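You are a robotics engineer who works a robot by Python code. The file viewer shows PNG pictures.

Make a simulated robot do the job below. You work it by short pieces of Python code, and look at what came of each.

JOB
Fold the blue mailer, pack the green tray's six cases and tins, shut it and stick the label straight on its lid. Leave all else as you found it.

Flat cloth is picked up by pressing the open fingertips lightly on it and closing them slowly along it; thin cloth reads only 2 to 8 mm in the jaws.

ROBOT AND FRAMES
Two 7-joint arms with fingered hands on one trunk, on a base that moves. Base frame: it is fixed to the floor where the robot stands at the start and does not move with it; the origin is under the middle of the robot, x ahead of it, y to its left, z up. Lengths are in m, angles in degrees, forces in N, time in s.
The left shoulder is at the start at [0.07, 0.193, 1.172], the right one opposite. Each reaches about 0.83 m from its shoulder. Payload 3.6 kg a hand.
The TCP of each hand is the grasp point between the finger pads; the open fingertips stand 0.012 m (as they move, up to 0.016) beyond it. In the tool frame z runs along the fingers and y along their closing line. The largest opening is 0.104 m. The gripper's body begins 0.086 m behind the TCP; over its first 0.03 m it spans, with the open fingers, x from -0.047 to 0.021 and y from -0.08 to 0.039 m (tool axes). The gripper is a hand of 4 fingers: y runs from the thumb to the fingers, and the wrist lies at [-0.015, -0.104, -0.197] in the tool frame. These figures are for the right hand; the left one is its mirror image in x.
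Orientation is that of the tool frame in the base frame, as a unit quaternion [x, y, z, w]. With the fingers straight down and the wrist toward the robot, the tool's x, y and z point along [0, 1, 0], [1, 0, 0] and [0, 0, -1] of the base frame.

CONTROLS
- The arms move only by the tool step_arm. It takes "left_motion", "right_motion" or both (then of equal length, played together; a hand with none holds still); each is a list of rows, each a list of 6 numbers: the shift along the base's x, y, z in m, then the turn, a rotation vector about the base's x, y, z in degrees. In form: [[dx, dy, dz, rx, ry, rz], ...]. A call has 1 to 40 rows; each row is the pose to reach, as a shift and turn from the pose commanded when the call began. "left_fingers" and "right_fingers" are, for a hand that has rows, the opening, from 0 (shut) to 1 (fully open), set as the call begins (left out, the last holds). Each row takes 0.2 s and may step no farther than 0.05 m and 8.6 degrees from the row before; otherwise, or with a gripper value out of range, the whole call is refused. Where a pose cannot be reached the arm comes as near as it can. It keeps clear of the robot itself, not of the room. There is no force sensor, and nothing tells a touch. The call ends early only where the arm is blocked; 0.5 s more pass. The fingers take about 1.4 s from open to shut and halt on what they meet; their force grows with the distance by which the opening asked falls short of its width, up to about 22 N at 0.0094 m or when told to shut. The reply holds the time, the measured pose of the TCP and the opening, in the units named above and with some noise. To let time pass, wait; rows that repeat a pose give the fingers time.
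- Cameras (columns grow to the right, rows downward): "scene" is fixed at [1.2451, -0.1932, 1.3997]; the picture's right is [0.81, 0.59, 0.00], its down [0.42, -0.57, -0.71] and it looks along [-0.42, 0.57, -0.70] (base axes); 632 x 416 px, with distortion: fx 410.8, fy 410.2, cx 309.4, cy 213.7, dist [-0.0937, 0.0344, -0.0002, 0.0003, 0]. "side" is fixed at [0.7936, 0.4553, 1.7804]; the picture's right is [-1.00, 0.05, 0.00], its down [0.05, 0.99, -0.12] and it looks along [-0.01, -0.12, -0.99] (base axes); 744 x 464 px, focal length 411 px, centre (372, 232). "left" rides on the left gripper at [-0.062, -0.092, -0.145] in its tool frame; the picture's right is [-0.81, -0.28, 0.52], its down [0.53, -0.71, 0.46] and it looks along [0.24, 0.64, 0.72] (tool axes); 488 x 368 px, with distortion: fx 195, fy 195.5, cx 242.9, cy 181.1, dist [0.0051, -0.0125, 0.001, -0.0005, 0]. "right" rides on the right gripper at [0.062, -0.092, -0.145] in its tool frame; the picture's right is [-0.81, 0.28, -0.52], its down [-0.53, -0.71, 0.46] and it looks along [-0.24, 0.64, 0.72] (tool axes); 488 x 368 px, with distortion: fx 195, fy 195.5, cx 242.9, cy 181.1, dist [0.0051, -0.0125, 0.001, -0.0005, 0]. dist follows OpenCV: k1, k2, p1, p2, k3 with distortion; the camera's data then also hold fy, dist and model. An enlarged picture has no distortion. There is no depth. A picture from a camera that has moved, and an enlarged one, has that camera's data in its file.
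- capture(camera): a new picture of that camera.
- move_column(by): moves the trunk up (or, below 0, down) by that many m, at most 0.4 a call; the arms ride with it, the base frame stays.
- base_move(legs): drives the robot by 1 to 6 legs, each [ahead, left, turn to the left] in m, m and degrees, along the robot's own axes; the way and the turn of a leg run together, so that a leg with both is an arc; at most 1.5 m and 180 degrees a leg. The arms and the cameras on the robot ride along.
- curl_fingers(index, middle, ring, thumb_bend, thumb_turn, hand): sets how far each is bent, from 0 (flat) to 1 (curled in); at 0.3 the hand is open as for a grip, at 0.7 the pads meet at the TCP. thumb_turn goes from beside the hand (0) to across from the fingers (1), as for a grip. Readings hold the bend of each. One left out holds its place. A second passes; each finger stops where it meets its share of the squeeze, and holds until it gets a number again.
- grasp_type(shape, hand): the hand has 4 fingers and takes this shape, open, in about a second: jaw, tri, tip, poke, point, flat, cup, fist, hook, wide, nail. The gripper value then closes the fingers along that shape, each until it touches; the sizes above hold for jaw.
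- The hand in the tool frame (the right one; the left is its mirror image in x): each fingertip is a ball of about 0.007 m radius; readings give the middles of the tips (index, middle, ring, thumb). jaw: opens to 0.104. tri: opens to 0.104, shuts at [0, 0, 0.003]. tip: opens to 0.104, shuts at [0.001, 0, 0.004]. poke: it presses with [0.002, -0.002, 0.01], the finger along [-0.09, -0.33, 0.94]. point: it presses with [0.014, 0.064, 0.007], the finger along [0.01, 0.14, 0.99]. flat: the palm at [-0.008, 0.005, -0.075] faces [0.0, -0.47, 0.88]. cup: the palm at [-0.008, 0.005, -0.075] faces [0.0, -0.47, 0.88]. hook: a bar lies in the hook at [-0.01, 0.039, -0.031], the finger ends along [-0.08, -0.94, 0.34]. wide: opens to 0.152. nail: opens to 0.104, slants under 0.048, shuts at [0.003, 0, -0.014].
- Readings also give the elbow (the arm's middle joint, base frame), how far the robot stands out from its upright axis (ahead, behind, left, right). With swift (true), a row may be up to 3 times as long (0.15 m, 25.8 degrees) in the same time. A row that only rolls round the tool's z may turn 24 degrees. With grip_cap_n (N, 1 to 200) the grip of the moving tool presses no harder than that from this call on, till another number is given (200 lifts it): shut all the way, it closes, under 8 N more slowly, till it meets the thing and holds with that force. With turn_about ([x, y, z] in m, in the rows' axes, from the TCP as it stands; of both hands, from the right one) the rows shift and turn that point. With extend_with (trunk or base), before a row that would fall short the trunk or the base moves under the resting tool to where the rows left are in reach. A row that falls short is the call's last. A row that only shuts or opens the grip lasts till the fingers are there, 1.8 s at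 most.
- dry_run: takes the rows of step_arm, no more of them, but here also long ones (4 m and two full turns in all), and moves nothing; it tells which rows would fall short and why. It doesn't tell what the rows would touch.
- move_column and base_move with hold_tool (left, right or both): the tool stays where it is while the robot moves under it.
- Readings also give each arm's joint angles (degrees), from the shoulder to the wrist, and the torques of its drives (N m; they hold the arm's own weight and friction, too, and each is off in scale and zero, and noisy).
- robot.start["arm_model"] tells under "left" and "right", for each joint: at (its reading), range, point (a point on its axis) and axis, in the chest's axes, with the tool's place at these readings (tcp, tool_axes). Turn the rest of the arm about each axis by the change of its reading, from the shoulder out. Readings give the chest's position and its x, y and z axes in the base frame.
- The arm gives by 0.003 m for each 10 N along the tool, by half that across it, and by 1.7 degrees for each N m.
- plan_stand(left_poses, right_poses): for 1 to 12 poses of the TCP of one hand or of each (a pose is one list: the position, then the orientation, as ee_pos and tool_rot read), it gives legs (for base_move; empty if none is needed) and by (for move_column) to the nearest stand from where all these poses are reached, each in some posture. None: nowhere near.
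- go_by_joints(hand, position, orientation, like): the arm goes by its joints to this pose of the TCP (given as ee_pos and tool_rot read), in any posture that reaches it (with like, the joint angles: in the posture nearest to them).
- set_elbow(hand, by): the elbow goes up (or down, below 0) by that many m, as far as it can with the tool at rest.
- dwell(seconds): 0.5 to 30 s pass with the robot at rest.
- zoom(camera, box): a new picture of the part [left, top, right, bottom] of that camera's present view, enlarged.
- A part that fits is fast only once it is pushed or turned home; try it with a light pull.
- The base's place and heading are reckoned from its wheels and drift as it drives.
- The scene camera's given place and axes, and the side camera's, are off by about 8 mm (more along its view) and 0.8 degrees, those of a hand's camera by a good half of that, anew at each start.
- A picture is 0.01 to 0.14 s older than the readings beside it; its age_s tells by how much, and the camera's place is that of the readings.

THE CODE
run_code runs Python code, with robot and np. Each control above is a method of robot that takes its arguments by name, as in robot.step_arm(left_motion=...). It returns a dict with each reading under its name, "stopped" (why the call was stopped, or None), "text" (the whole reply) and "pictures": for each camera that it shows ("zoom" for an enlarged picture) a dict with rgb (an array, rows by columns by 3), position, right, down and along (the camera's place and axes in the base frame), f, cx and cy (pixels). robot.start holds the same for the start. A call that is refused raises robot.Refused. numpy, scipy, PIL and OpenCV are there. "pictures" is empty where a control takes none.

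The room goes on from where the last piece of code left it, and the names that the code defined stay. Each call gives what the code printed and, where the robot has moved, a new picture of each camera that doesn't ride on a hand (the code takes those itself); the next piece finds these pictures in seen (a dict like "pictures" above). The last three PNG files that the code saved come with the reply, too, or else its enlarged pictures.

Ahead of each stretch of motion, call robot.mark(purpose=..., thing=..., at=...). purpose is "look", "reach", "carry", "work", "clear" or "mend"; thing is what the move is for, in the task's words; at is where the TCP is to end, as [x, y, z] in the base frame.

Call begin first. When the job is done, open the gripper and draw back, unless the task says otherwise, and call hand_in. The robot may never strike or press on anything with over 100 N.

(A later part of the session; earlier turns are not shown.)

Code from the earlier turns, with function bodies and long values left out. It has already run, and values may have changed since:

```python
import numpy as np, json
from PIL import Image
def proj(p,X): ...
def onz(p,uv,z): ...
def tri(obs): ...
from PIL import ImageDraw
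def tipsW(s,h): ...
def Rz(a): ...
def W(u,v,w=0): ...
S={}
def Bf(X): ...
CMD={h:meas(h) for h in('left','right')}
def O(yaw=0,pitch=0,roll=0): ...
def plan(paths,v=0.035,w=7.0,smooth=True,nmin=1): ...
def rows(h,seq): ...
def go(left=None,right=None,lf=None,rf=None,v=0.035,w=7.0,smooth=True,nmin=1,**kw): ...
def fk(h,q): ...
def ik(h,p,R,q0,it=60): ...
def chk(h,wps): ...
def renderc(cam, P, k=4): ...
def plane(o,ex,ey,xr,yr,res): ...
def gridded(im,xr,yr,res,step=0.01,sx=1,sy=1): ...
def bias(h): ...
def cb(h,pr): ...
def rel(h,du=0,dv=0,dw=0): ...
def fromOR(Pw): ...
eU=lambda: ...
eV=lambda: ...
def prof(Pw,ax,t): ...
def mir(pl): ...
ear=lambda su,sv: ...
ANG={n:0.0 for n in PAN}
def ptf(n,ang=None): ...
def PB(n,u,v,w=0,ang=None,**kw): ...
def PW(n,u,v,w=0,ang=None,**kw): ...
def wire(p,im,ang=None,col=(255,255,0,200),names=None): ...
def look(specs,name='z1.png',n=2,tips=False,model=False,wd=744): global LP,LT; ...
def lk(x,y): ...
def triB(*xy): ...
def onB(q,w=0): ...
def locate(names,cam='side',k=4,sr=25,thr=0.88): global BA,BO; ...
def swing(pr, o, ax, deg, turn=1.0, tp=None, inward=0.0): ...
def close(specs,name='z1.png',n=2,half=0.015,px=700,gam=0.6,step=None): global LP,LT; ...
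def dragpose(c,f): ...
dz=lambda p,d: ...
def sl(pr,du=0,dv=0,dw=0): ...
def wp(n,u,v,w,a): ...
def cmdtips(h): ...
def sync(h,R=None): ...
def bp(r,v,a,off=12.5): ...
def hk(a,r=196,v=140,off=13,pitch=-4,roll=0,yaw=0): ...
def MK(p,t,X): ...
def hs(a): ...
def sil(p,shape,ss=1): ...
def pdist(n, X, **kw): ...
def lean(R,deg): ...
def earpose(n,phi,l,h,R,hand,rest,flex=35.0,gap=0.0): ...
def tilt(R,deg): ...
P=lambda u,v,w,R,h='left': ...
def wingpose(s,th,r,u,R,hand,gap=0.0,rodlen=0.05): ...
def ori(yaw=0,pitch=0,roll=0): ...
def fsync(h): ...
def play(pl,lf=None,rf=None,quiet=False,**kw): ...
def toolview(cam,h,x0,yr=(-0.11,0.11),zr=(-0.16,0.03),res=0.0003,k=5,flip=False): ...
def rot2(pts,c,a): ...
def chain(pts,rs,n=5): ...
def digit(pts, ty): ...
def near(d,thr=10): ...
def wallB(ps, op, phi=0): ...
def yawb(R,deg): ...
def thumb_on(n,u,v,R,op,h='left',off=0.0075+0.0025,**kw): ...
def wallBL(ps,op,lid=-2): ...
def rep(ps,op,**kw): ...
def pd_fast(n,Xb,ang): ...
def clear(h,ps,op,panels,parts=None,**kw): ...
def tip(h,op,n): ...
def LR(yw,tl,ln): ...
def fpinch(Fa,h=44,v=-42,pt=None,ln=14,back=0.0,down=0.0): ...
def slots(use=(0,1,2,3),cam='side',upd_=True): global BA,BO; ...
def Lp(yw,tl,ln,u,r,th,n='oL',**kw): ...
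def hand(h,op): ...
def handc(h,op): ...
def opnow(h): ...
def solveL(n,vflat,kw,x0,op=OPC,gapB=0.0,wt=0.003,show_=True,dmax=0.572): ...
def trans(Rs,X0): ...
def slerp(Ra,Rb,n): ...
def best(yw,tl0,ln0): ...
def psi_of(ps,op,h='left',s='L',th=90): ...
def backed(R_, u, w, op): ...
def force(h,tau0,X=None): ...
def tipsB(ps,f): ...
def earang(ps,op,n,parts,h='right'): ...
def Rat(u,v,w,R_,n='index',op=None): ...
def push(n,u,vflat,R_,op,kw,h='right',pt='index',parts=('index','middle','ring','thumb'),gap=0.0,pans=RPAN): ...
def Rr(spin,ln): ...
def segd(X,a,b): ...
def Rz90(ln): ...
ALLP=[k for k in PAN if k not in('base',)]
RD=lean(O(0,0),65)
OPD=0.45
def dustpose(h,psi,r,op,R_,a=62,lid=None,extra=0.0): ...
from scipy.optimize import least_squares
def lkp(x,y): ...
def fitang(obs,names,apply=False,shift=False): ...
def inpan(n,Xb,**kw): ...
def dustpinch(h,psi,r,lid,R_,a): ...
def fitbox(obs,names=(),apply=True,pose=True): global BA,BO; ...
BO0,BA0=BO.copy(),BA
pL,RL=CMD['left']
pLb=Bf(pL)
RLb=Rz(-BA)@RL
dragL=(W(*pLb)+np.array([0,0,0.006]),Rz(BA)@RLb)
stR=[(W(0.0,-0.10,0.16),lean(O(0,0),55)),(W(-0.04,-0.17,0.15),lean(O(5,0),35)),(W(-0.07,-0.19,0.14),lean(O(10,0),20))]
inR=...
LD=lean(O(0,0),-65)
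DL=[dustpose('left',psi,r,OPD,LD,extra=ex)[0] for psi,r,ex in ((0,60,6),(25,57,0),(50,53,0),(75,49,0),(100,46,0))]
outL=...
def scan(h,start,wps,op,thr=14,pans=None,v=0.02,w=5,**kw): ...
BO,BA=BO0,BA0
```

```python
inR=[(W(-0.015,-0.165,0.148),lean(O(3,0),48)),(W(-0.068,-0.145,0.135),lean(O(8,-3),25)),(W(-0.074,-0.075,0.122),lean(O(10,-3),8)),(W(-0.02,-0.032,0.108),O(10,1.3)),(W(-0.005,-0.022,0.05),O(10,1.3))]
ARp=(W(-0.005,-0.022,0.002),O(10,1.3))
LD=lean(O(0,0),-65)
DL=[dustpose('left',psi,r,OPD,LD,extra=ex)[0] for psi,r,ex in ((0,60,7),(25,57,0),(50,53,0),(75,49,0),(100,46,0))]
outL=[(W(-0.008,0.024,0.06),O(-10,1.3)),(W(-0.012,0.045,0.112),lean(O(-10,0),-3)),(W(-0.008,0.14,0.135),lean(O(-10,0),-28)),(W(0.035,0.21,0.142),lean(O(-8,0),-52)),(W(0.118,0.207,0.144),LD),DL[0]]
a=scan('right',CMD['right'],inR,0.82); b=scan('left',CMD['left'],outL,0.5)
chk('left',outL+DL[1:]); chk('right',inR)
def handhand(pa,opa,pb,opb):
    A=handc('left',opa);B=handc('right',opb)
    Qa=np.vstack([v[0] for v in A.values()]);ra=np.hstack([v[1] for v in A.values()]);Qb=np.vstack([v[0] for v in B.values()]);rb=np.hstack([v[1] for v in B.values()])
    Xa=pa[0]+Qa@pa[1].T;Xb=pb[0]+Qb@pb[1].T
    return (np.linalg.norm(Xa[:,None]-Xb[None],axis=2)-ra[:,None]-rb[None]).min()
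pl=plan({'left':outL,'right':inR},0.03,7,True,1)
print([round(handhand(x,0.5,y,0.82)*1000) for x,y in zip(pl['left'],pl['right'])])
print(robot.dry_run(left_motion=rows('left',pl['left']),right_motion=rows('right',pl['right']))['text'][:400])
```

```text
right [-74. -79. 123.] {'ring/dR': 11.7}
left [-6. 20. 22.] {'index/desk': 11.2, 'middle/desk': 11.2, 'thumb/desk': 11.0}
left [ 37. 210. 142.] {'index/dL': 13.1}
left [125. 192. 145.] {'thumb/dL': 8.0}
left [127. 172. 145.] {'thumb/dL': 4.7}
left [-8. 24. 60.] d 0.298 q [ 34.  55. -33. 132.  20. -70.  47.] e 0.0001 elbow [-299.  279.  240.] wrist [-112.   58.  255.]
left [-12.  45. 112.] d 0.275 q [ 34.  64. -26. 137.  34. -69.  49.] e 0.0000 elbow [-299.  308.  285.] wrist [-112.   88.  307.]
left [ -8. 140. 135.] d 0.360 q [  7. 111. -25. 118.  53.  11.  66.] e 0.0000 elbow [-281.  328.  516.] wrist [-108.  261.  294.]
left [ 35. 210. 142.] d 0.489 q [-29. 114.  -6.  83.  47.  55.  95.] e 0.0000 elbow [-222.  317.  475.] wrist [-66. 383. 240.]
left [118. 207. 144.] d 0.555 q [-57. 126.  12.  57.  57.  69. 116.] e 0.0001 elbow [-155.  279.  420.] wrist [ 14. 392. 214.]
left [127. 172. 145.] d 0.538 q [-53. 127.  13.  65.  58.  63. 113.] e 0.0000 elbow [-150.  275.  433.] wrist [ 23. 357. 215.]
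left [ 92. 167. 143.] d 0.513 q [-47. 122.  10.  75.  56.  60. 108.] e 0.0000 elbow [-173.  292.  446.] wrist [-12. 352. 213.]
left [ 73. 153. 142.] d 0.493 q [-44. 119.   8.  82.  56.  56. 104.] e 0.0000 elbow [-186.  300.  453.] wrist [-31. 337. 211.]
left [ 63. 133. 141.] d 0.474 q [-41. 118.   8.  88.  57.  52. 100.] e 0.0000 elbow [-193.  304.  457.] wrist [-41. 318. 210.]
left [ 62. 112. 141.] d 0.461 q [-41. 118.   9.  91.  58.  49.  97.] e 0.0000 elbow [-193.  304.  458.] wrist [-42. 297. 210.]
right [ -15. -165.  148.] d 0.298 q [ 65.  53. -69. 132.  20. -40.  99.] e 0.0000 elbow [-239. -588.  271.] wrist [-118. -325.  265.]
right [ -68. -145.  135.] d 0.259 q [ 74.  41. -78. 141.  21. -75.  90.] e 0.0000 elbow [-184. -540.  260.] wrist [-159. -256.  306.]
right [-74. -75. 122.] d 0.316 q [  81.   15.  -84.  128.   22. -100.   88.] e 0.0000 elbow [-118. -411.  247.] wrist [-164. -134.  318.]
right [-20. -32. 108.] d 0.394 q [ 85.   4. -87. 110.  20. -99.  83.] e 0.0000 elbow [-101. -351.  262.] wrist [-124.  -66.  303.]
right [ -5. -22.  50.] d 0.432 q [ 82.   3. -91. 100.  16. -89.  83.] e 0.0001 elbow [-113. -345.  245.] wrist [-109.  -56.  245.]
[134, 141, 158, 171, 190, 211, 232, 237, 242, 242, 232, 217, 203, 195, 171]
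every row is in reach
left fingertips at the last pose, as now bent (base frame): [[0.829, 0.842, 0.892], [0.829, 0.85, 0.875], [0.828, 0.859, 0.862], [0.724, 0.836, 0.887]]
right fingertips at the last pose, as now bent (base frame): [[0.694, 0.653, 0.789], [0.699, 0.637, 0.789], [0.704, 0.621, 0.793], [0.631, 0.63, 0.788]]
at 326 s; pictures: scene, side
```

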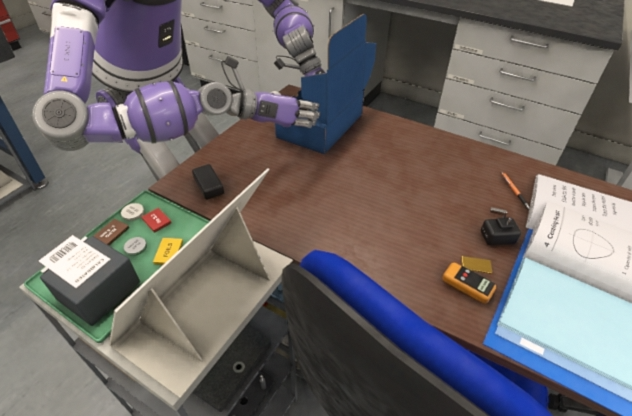

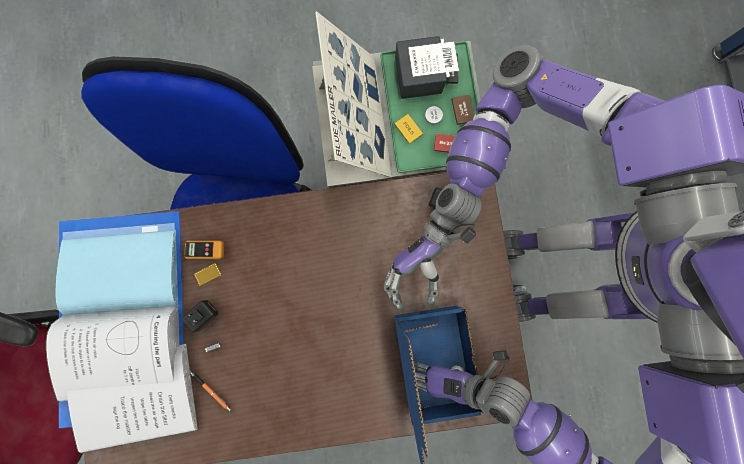

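```python
MK('reach','blue mailer: left dust flap (left hand), base (right hand)',DL[0])
play(pl,lf=OPD,rf=0.82)
look([('side',W(0.03,-0.06,0.1),5),('scene',W(0.02,-0.05,0.1),3.5),('side',W(0.05,0.12,0.13),5),('left',W(0.06,0.12,0.14),1)],model=True,tips=True)
```

```text
left tcp [124.3 170.5 149.1] err [-2.3 -1.1  3.7] 0.7 deg open 0.0457 tips [[154.8, 164.5, 153.1], [154.3, 171.6, 137.2], [156.2, 181.5, 123.6], [93.2, 168.1, 148.3]] 
   q [-51.0, 125.7, 12.1, 66.8, 57.7, 61.9, 113.5] tau [12.39, 2.01, 2.97, -2.83, 0.47, 0.89, 0.0] elbow [-152.  278.  436.]
right tcp [ -6.3 -21.6  51.2] err [-1.3  0.4  1.2] 0.1 deg open 0.0847 tips [[41.5, -7.2, 48.4], [43.8, -24.1, 48.6], [47.9, -40.3, 52.3], [-56.3, -30.3, 47.6]] 
   q [81.9, 2.7, -90.9, 100.5, 16.0, -89.9, 83.6] tau [10.69, -3.15, 6.84, 4.92, -0.94, -0.01, 0.01] elbow [-109. -346.  248.]
at 330 s; pictures: scene, side, z1.png
```

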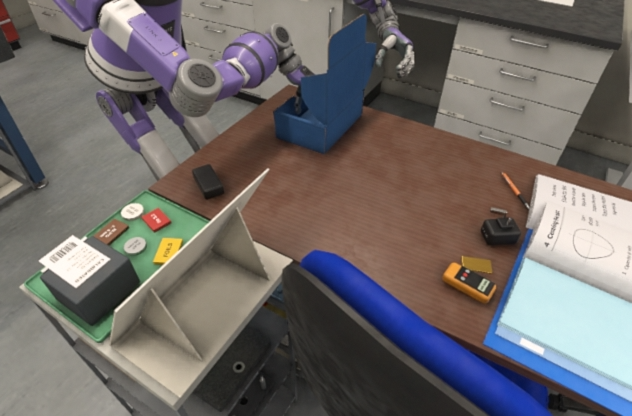

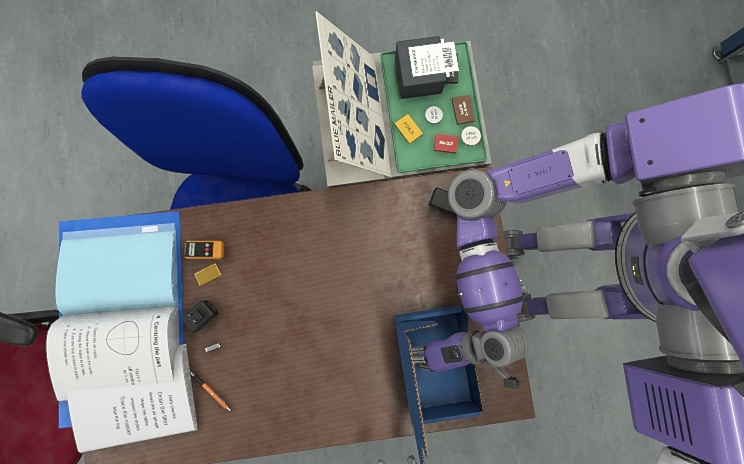

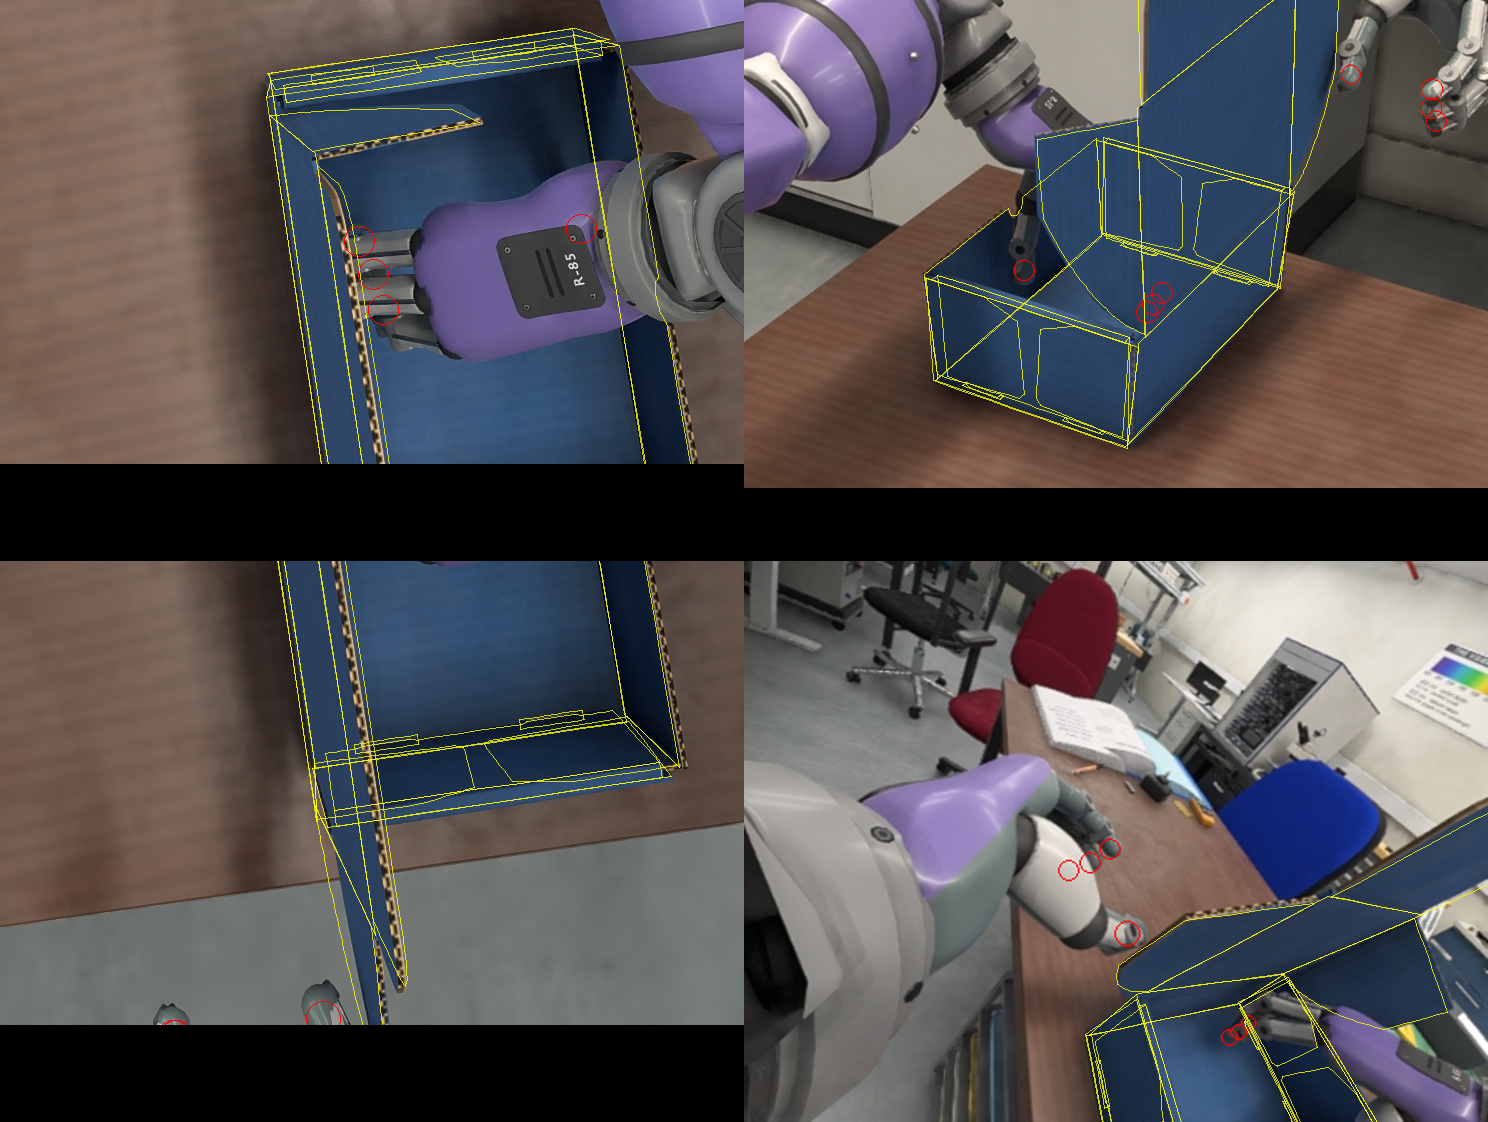

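```python
tauR0=list(S['right_joint torques'])
MK('work','blue mailer: hold the base down',ARp)
go(right=[ARp],v=0.016); print(force('right',tauR0))
MK('work','blue mailer: fold the left dust flap',DL[-1])
go(left=DL[1:],v=0.014)
ANG.update(dL=100,lid=20)
look([('side',W(0.04,0.09,0.15),5),('left',W(0.04,0.1,0.15),1.3),('scene',W(0.04,0.0,0.17),3),('side',W(0.04,-0.09,0.15),5)],model=True,tips=True)
```

```text
right tcp [ -5.3 -19.5  12.2] err [-0.3  2.5 10.2] 0.5 deg open 0.0846 tips [[42.5, -5.2, 9.0], [45.9, -22.3, 9.7], [48.9, -38.3, 12.8], [-56.7, -30.2, 8.9]] 
   q [78.9, 2.3, -93.4, 94.4, 13.1, -83.8, 84.5] tau [3.77, -1.68, 1.64, 2.3, 1.14, 0.0, -0.2] elbow [-121. -342.  233.]
[ -2.2   1.9 -16.7]
left tcp [ 61.5 113.4 141.4] err [0.  1.  0.7] 0.5 deg open 0.0484 tips [[92.0, 107.4, 145.4], [91.4, 114.4, 129.5], [93.4, 124.4, 115.9], [27.1, 110.6, 139.8]] 
   q [-40.5, 116.9, 9.3, 91.5, 57.4, 48.4, 98.6] tau [9.28, 5.15, 4.55, -0.37, 0.15, 1.2, 0.08] elbow [-195.  305.  458.]
at 333 s; pictures: scene, side, z1.png
```

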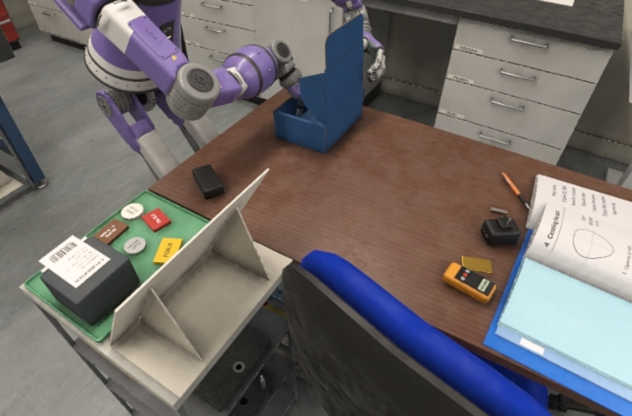

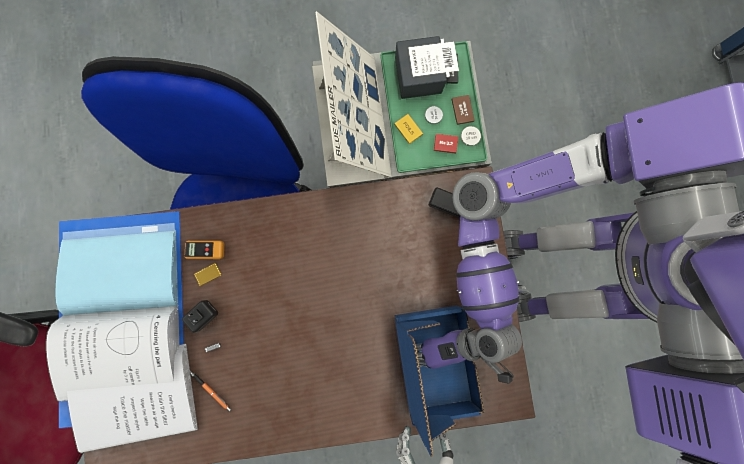

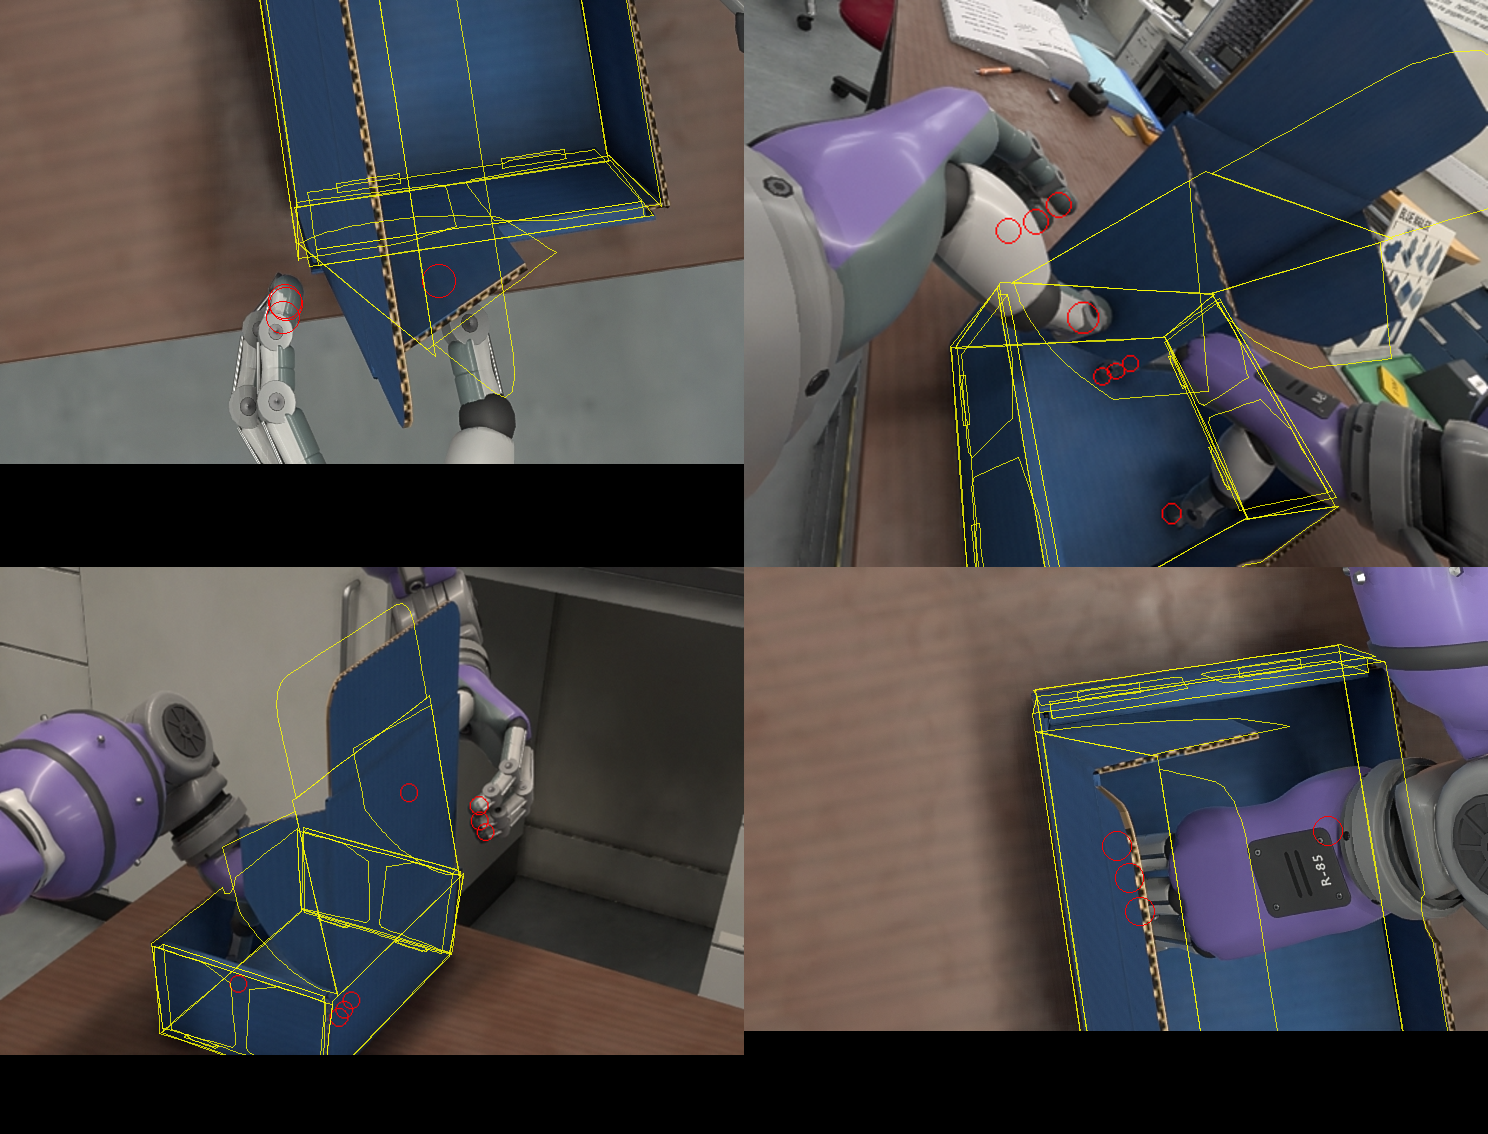

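```python
fitbox([(('dL',274.5,178.5),(526,266)),(('dL',274.5,178.5),(1237,318)),(('dL',301,106.8),(1174,127)),(('dR',274.5,-178.5),(1258,735)),(('dR',301,-106.8),(1096,772)),(('dR',274.5,-178.5),(240,830))],['lid','dR','dL'],pose=False)
tb=Bf(tipsW(S,'left')); print('thumb in flap',inpan('dL',tb[3]),'fingers in lid',inpan('lid',tb[:3]))
```

```text
{'lid': 10.4, 'dR': 91.7, 'dL': 103.6, 'du': 0.0, 'dv': 0.0, 'dt': 0.0} res mm [-3.0, -1.8, -5.8, 1.9, -0.6, 1.6, -1.4, 0.3, -0.9, -2.4, 1.3, 2.1]
thumb in flap [223.1 152.3 -15.9] fingers in lid [[221.3 107.4 -18.5]
 [205.6 114.4 -16.2]
 [191.9 124.4 -16.6]]
at 333 s; pictures: none, as the robot has not moved
```

```python
Q=[]
for psi,r,lid in ((120,42,9),(142,38.3,7),(163,34.5,5)):
    ps,op,kw=dustpinch('left',psi,r,lid,LD,65); ps=(ps[0]+eV()*0.0015,ps[1]); Q.append((ps,op)); print(psi,round(op,2),(Bf(ps[0])*1000).round(1))
MK('work','blue mailer: crease the left dust flap',Q[-1][0])
go(left=[Q[0][0]],lf=Q[0][1]+0.02,v=0.007,quiet=True)
go(left=[Q[1][0],Q[2][0]],lf=Q[2][1],v=0.004)
ANG.update(dL=163,lid=5)
look([('side',W(0.06,0.08,0.15),6),('left',W(0.06,0.08,0.17),1.6)],model=True,tips=False)
```

```text
120 0.35 [ 61.4  99.6 143.5]
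142 0.24 [ 68.1  88.  145.5]
163 0.12 [ 75.9  81.8 146.5]
left tcp [ 75.3  83.8 146.1] err [-0.6  2.  -0.4] 0.8 deg open 0.016 tips [[85.1, 80.3, 149.4], [85.6, 86.1, 134.6], [88.6, 96.2, 121.4], [69.2, 83.9, 145.2]] 
   q [-42.9, 119.5, 13.4, 93.6, 62.2, 44.6, 95.6] tau [10.88, 5.2, 5.62, 1.57, -0.22, 1.53, 0.05] elbow [-184.  299.  459.]
at 336 s; pictures: scene, side, z1.png
```

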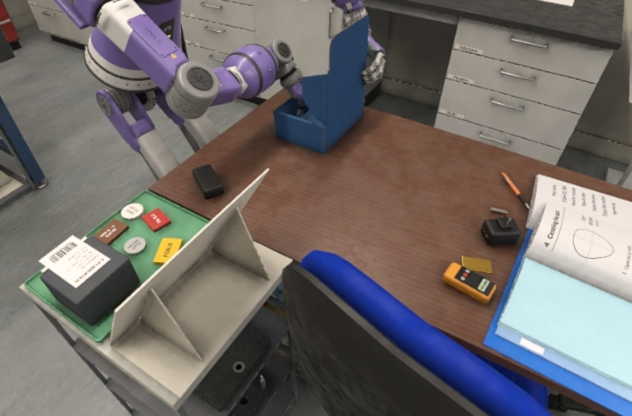

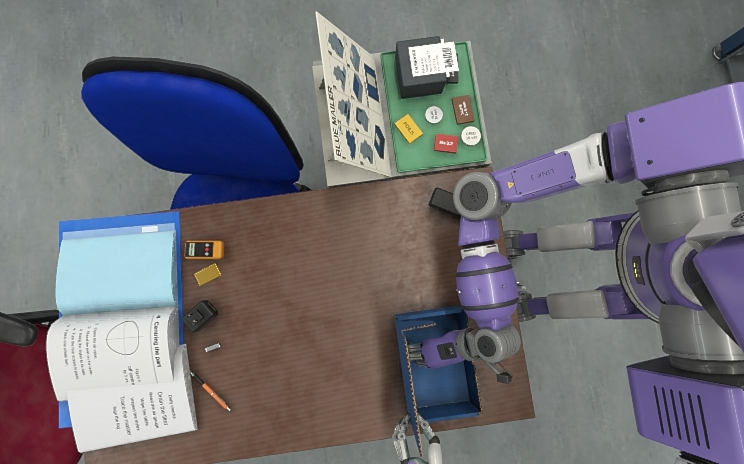

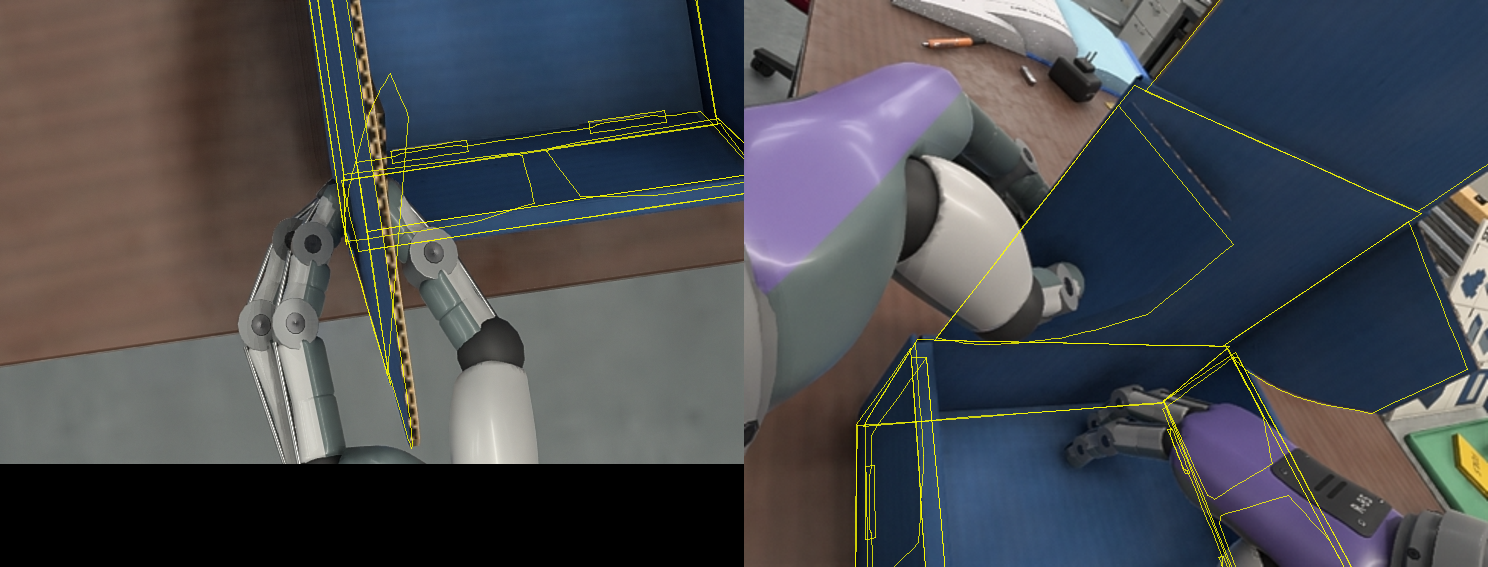

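```python
MK('clear','blue mailer: left dust flap',W(0.045,0.15,0.148))
go(left=[(W(0.066,0.103,0.147),LD),(W(0.045,0.152,0.148),LD)],lf=0.5,v=0.014)
ANG.update(dL=91,lid=8)
look([('side',W(0.04,0.08,0.15),5),('left',W(0.06,0.08,0.15),1.3),('side',W(0.04,-0.08,0.15),5),('scene',W(0.04,0.0,0.13),3.3)],model=True,tips=False)
```

```text
left tcp [ 43.9 150.1 148.4] err [-1.1 -1.9  0.4] 0.6 deg open 0.0526 tips [[77.0, 144.3, 152.4], [76.9, 152.0, 136.8], [76.6, 161.3, 123.1], [9.5, 146.9, 146.9]] 
   q [-36.7, 114.1, 3.5, 88.5, 52.5, 53.0, 102.3] tau [9.36, 5.6, 3.85, -1.03, 0.35, 0.88, -0.02] elbow [-214.  314.  462.]
at 338 s; pictures: scene, side, z1.png
```

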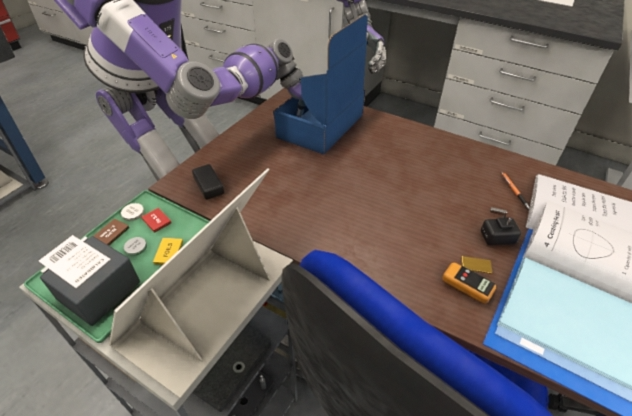

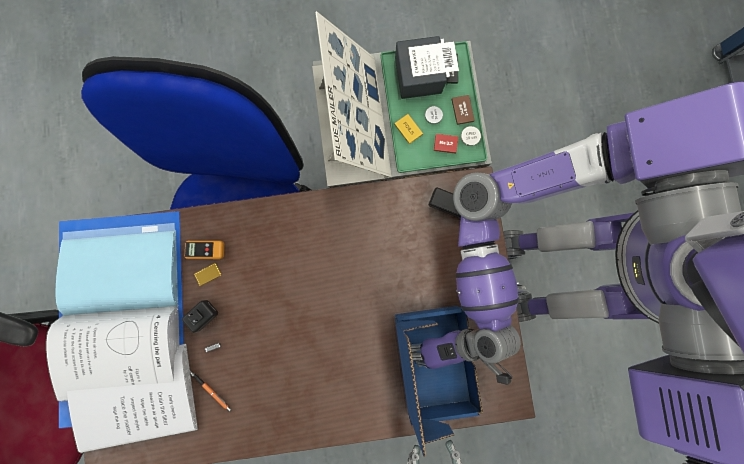

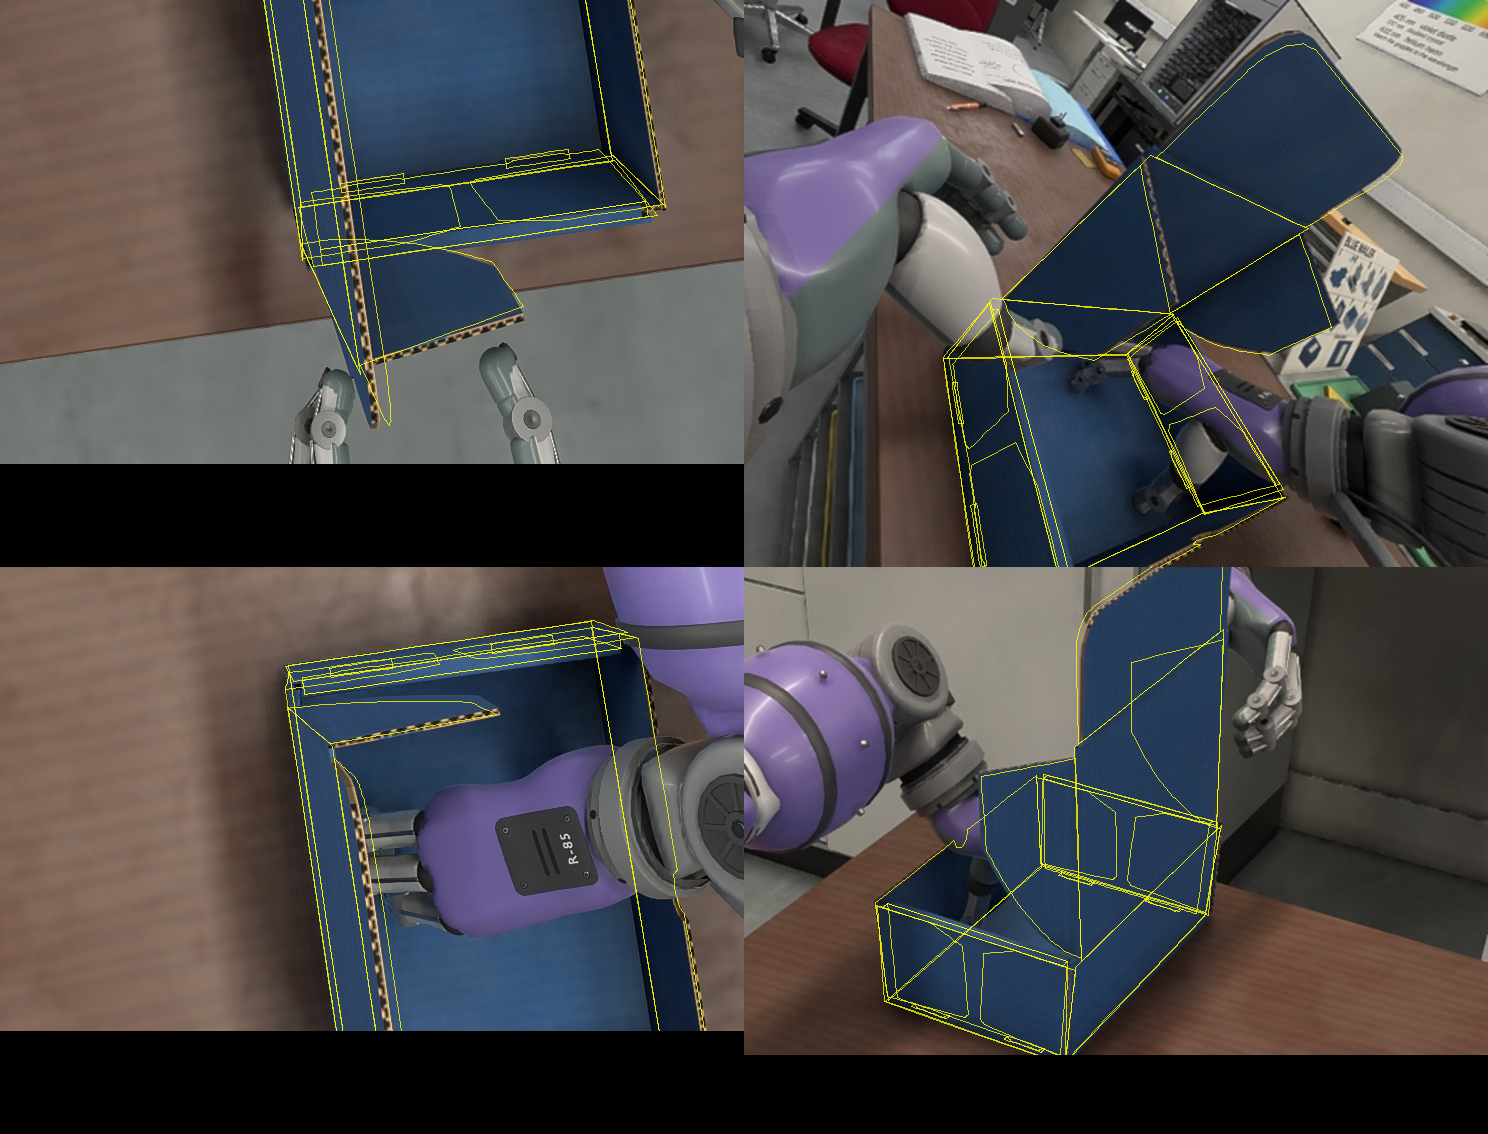

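```python
ANG.update(dL=88,lid=7.5,T=-2)
look([('side',np.array([0.585,0.09,0.755]),6),('scene',np.array([0.585,0.09,0.755]),6),('side',np.array([0.57,-0.03,0.78]),6),('scene',np.array([0.56,-0.03,0.79]),5)],wd=930)
```

```text
at 338 s; pictures: z1.png
```

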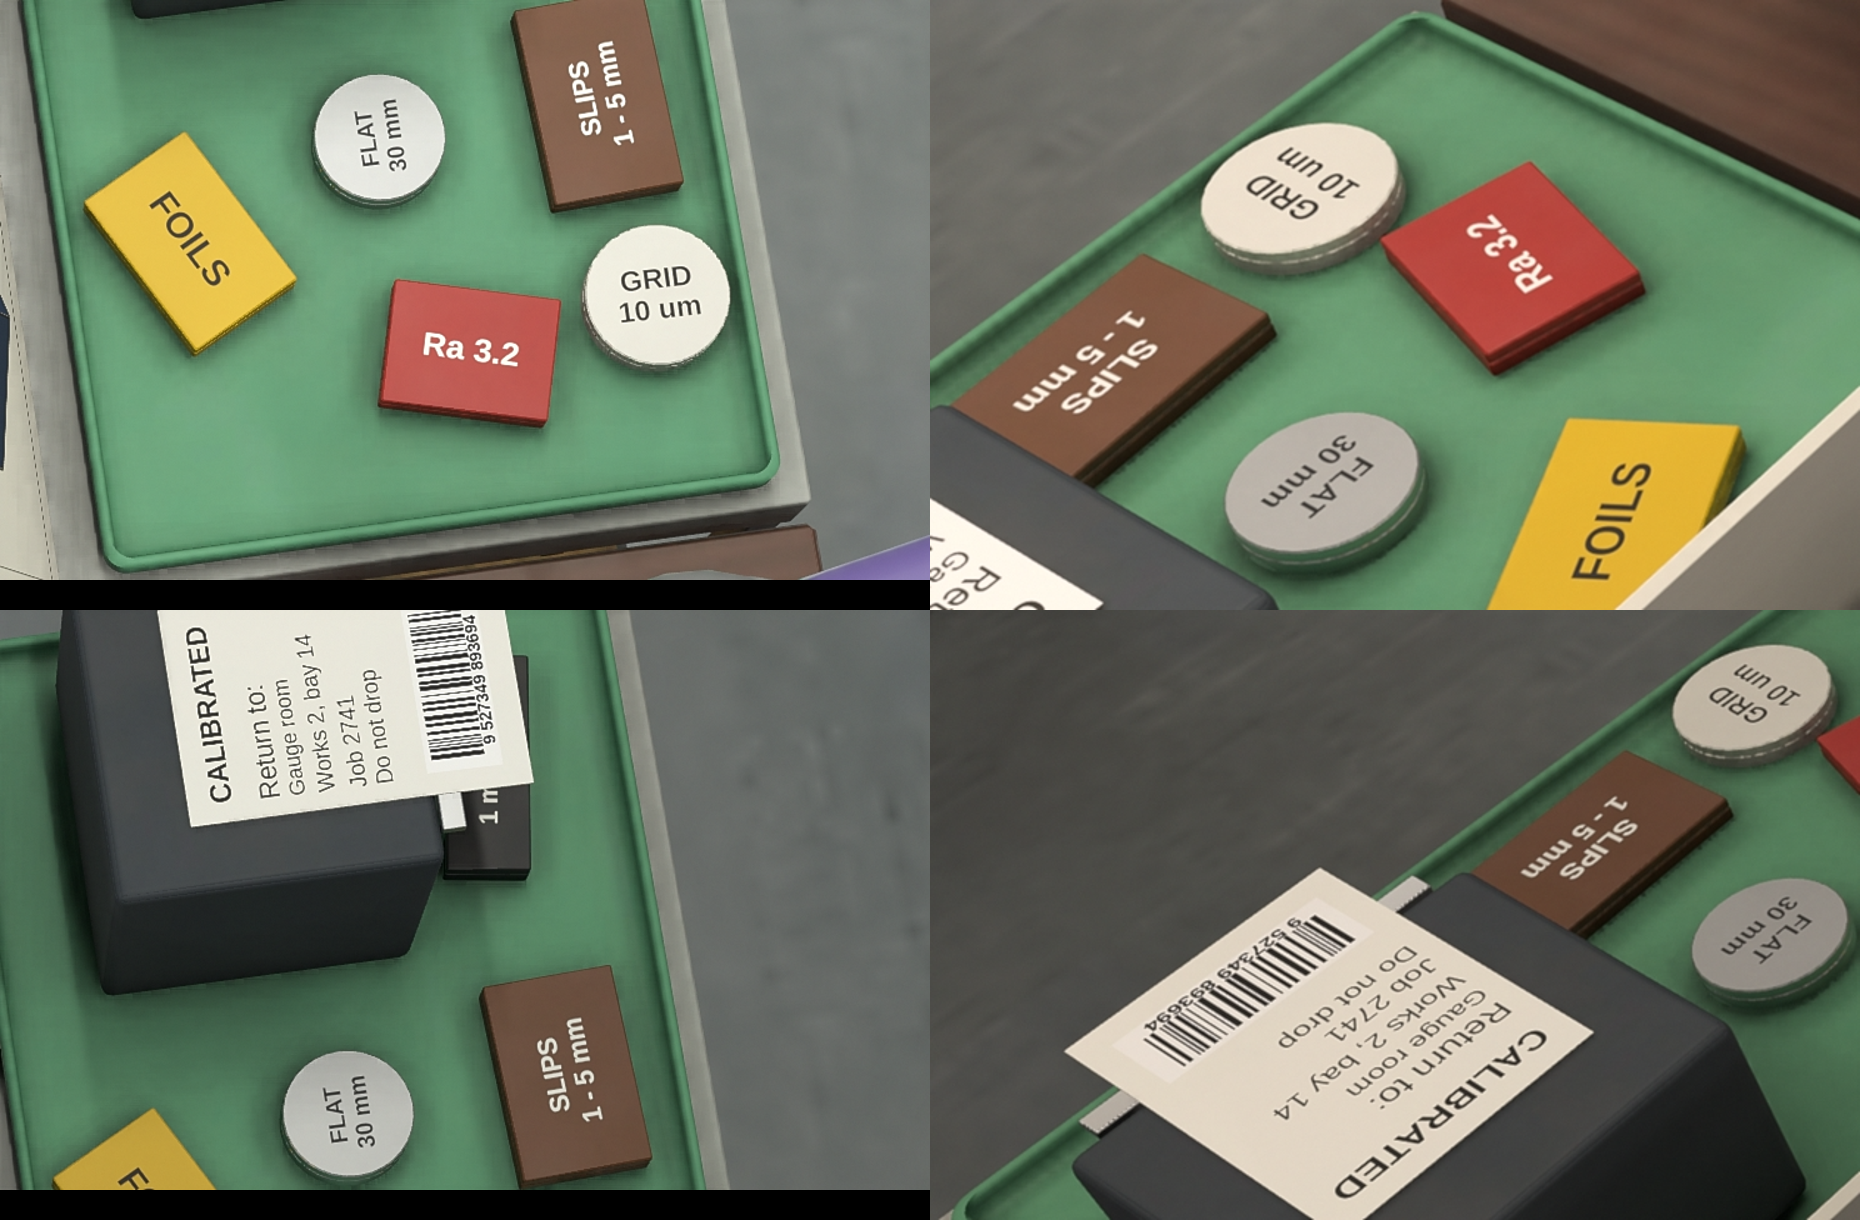

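```python
def T2(a,b):
    X,e=tri([lk(*a),lk(*b)]); return X,max(e)
pts={'redA':((395,280),(1489,357)),'redB':((560,300),(1383,238)),'redC':((546,420),(1530,162)),'redD':((379,402),(1641,272)),
'y1':((296,278),(1568,418)),'y2':((194,349),(1740,426)),'b1':((553,205),(1269,313)),'b2':((682,183),(1143,254)),'grid':((657,294),(1300,188)),'flat':((380,138),(1322,483)),
'lab1':((191,826),(1593,1032)),'lab2':((533,782),(1320,868)),'disp1':((120,897),(1728,1027)),'disp2':((441,851),(1466,873)),'dispb':((105,993),(1806,1190)),'bar':((466,827),(1414,877)),
'redAb':((396,286),(1496,376)),'redDb':((378,407),(1646,292)),'b1b':((553,212),(1277,335)),'y2b':((194,355),(1747,447)),'rim':((771,478),(1414,14))}
TP={}
for k,(a,b) in pts.items():
    X,e=T2(a,b); TP[k]=X; print(k,X.round(4),'%.1f'%(e*1000))
```

```text
redA [0.6241 0.096  0.752 ] 0.1
redB [0.5682 0.1066 0.7532] 0.0
redC [0.5759 0.1484 0.7527] 0.2
redD [0.6323 0.1387 0.7525] 0.4
y1 [0.6581 0.0937 0.7532] 0.2
y2 [0.6947 0.1171 0.7534] 0.2
b1 [0.5678 0.0724 0.7533] 0.5
b2 [0.5226 0.0666 0.7525] 0.6
grid [0.5345 0.1059 0.7526] 0.3
flat [0.6256 0.0448 0.752 ] 0.3
lab1 [ 0.6819 -0.0286  0.8197] 0.1
lab2 [ 0.5689 -0.0381  0.8188] 0.3
disp1 [ 0.7066 -0.0063  0.8176] 0.3
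disp2 [ 0.6012 -0.0156  0.8179] 0.8
dispb [ 0.7067 -0.0065  0.7454] 0.1
bar [ 0.5917 -0.0244  0.8177] 0.2
redAb [0.623  0.0959 0.7444] 0.5
redDb [0.6317 0.1383 0.7451] 0.2
b1b [0.5664 0.072  0.7446] 0.0
y2b [0.6943 0.1169 0.7455] 0.2
rim [0.4989 0.1708 0.7493] 1.5
at 338 s; pictures: none, as the robot has not moved
```

```python
ZT=0.7527; ZF=0.745
def oz(xy,z=ZT): return onz(*lk(*xy),z)
rect={'red':[(395,280),(560,300),(546,420),(379,402)],'yellow':[(185,132),(296,278),(194,349),(84,202)],'brown':[(484,987),(611,965),(651,1158),(522,1180)]}
IT={}
for k,c in rect.items():
    C=np.array([oz(q) for q in c]); e1=(C[1]-C[0]+C[2]-C[3])/2; e2=(C[3]-C[0]+C[2]-C[1])/2
    if np.linalg.norm(e1)>np.linalg.norm(e2): e1,e2=e2,e1
    IT[k]=dict(c=C.mean(0),w=np.linalg.norm(e1),l=np.linalg.norm(e2),ang=(np.degrees(np.arctan2(e1[1],e1[0]))+90)%180-90)
for k,(c,a,b) in {'grid':((657,294),(584,294),(730,294)),'flat':((380,138),(315,138),(445,138))}.items():
    d=np.linalg.norm(oz(a)-oz(b)); IT[k]=dict(c=oz(c),w=d,l=d,ang=0)
bk=np.array([oz(q) for q in ((444,872),(529,872),(528,656))]); print('black',bk.round(4))
e1=bk[1]-bk[0]; e2=bk[2]-bk[1]; IT['black']=dict(c=(bk[0]+bk[2])/2,w=np.linalg.norm(e1),l=np.linalg.norm(e2),ang=(np.degrees(np.arctan2(e2[1],e2[0]))+180)%180-90)
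for k,v in IT.items(): print(k,v['c'].round(4),'w %.1f l %.1f narrow-axis %.1f'%(v['w']*1000,v['l']*1000,v['ang']))
print('rim near',[oz(q,0.751).round(4) for q in ((771,478),(708,0),(600,612),(700,1185))],'rim far',[oz(q,0.751).round(4) for q in ((112,560),(30,0))])
print('label',onz(*lk(1066,1050),0.819).round(4),'disp',onz(*lk(1073,1166),0.8177).round(4),onz(*lk(1081,1123),0.8177).round(4),'disp bottom',oz((405,955),ZF).round(4))
look([('side',np.array([0.60,-0.08,0.79]),6),('scene',np.array([0.65,-0.06,0.79]),4)],wd=930)
```

```text
black [[ 0.5867 -0.0407  0.7527]
 [ 0.5571 -0.039   0.7527]
 [ 0.5515 -0.1186  0.7527]]
red [0.6003 0.1226 0.7527] w 43.2 l 57.2 narrow-axis 79.1
yellow [0.6939 0.0782 0.7527] w 43.2 l 64.5 narrow-axis 32.5
brown [0.5494 0.0343 0.7527] w 45.1 l 70.6 narrow-axis 7.0
grid [0.5347 0.1061 0.7527] w 50.1 l 50.1 narrow-axis 0.0
flat [0.6259 0.0453 0.7527] w 44.9 l 44.9 narrow-axis 0.0
black [ 0.5691 -0.0796  0.7527] w 29.6 l 79.8 narrow-axis -4.0
rim near [array([0.5005, 0.1725, 0.751 ]), array([0.5084, 0.001 , 0.751 ]), array([ 0.5246, -0.1345,  0.751 ]), array([0.5063, 0.0766, 0.751 ])] rim far [array([0.7271, 0.1891, 0.751 ]), array([ 0.744, -0.012,  0.751])]
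label [ 0.5751 -0.1134  0.819 ] disp [ 0.6116 -0.1315  0.8177] [ 0.6    -0.1233  0.8177] disp bottom [ 0.6009 -0.0147  0.745 ]
at 338 s; pictures: z1.png
```

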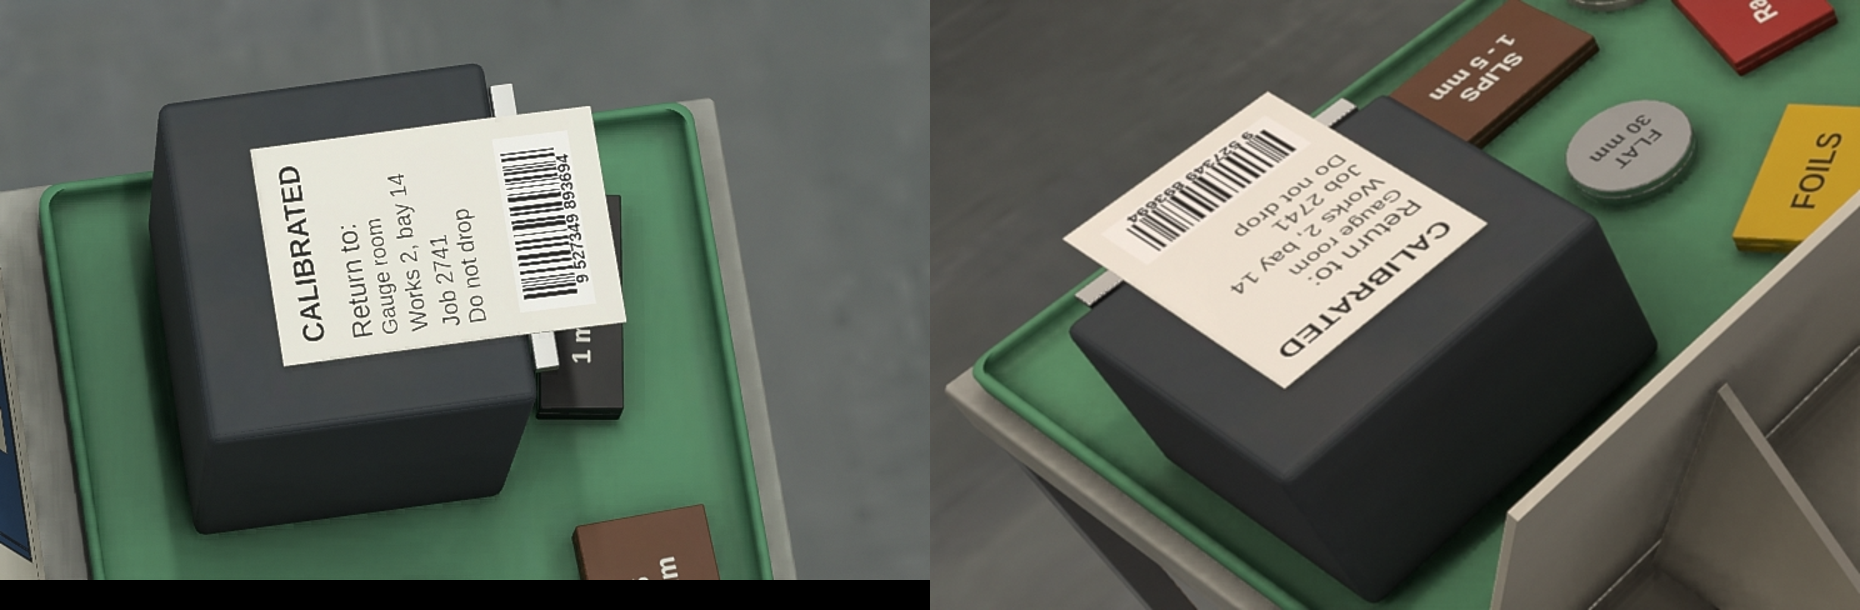

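```python
res=0.0003
Pw=plane(np.array([0,0,0.750]),np.array([1.,0,0]),np.array([0,1.,0]),(0.48,0.80),(-0.16,0.21),res)
im=Image.fromarray(np.uint8(renderc('side',Pw,6))); d=ImageDraw.Draw(im,'RGBA')
for x in np.arange(0.48,0.80,0.02): d.line([((x-0.48)/res,0),((x-0.48)/res,im.size[1])],fill=(255,0,0,70)); d.text(((x-0.48)/res+2,2),'%.2f'%x,fill=(255,255,0))
for y in np.arange(-0.16,0.21,0.02): d.line([(0,(y+0.16)/res),(im.size[0],(y+0.16)/res)],fill=(255,0,0,70)); d.text((2,(y+0.16)/res+2),'%.2f'%y,fill=(255,255,0))
im.save('z1.png')
```

```text
at 338 s; pictures: z1.png
```

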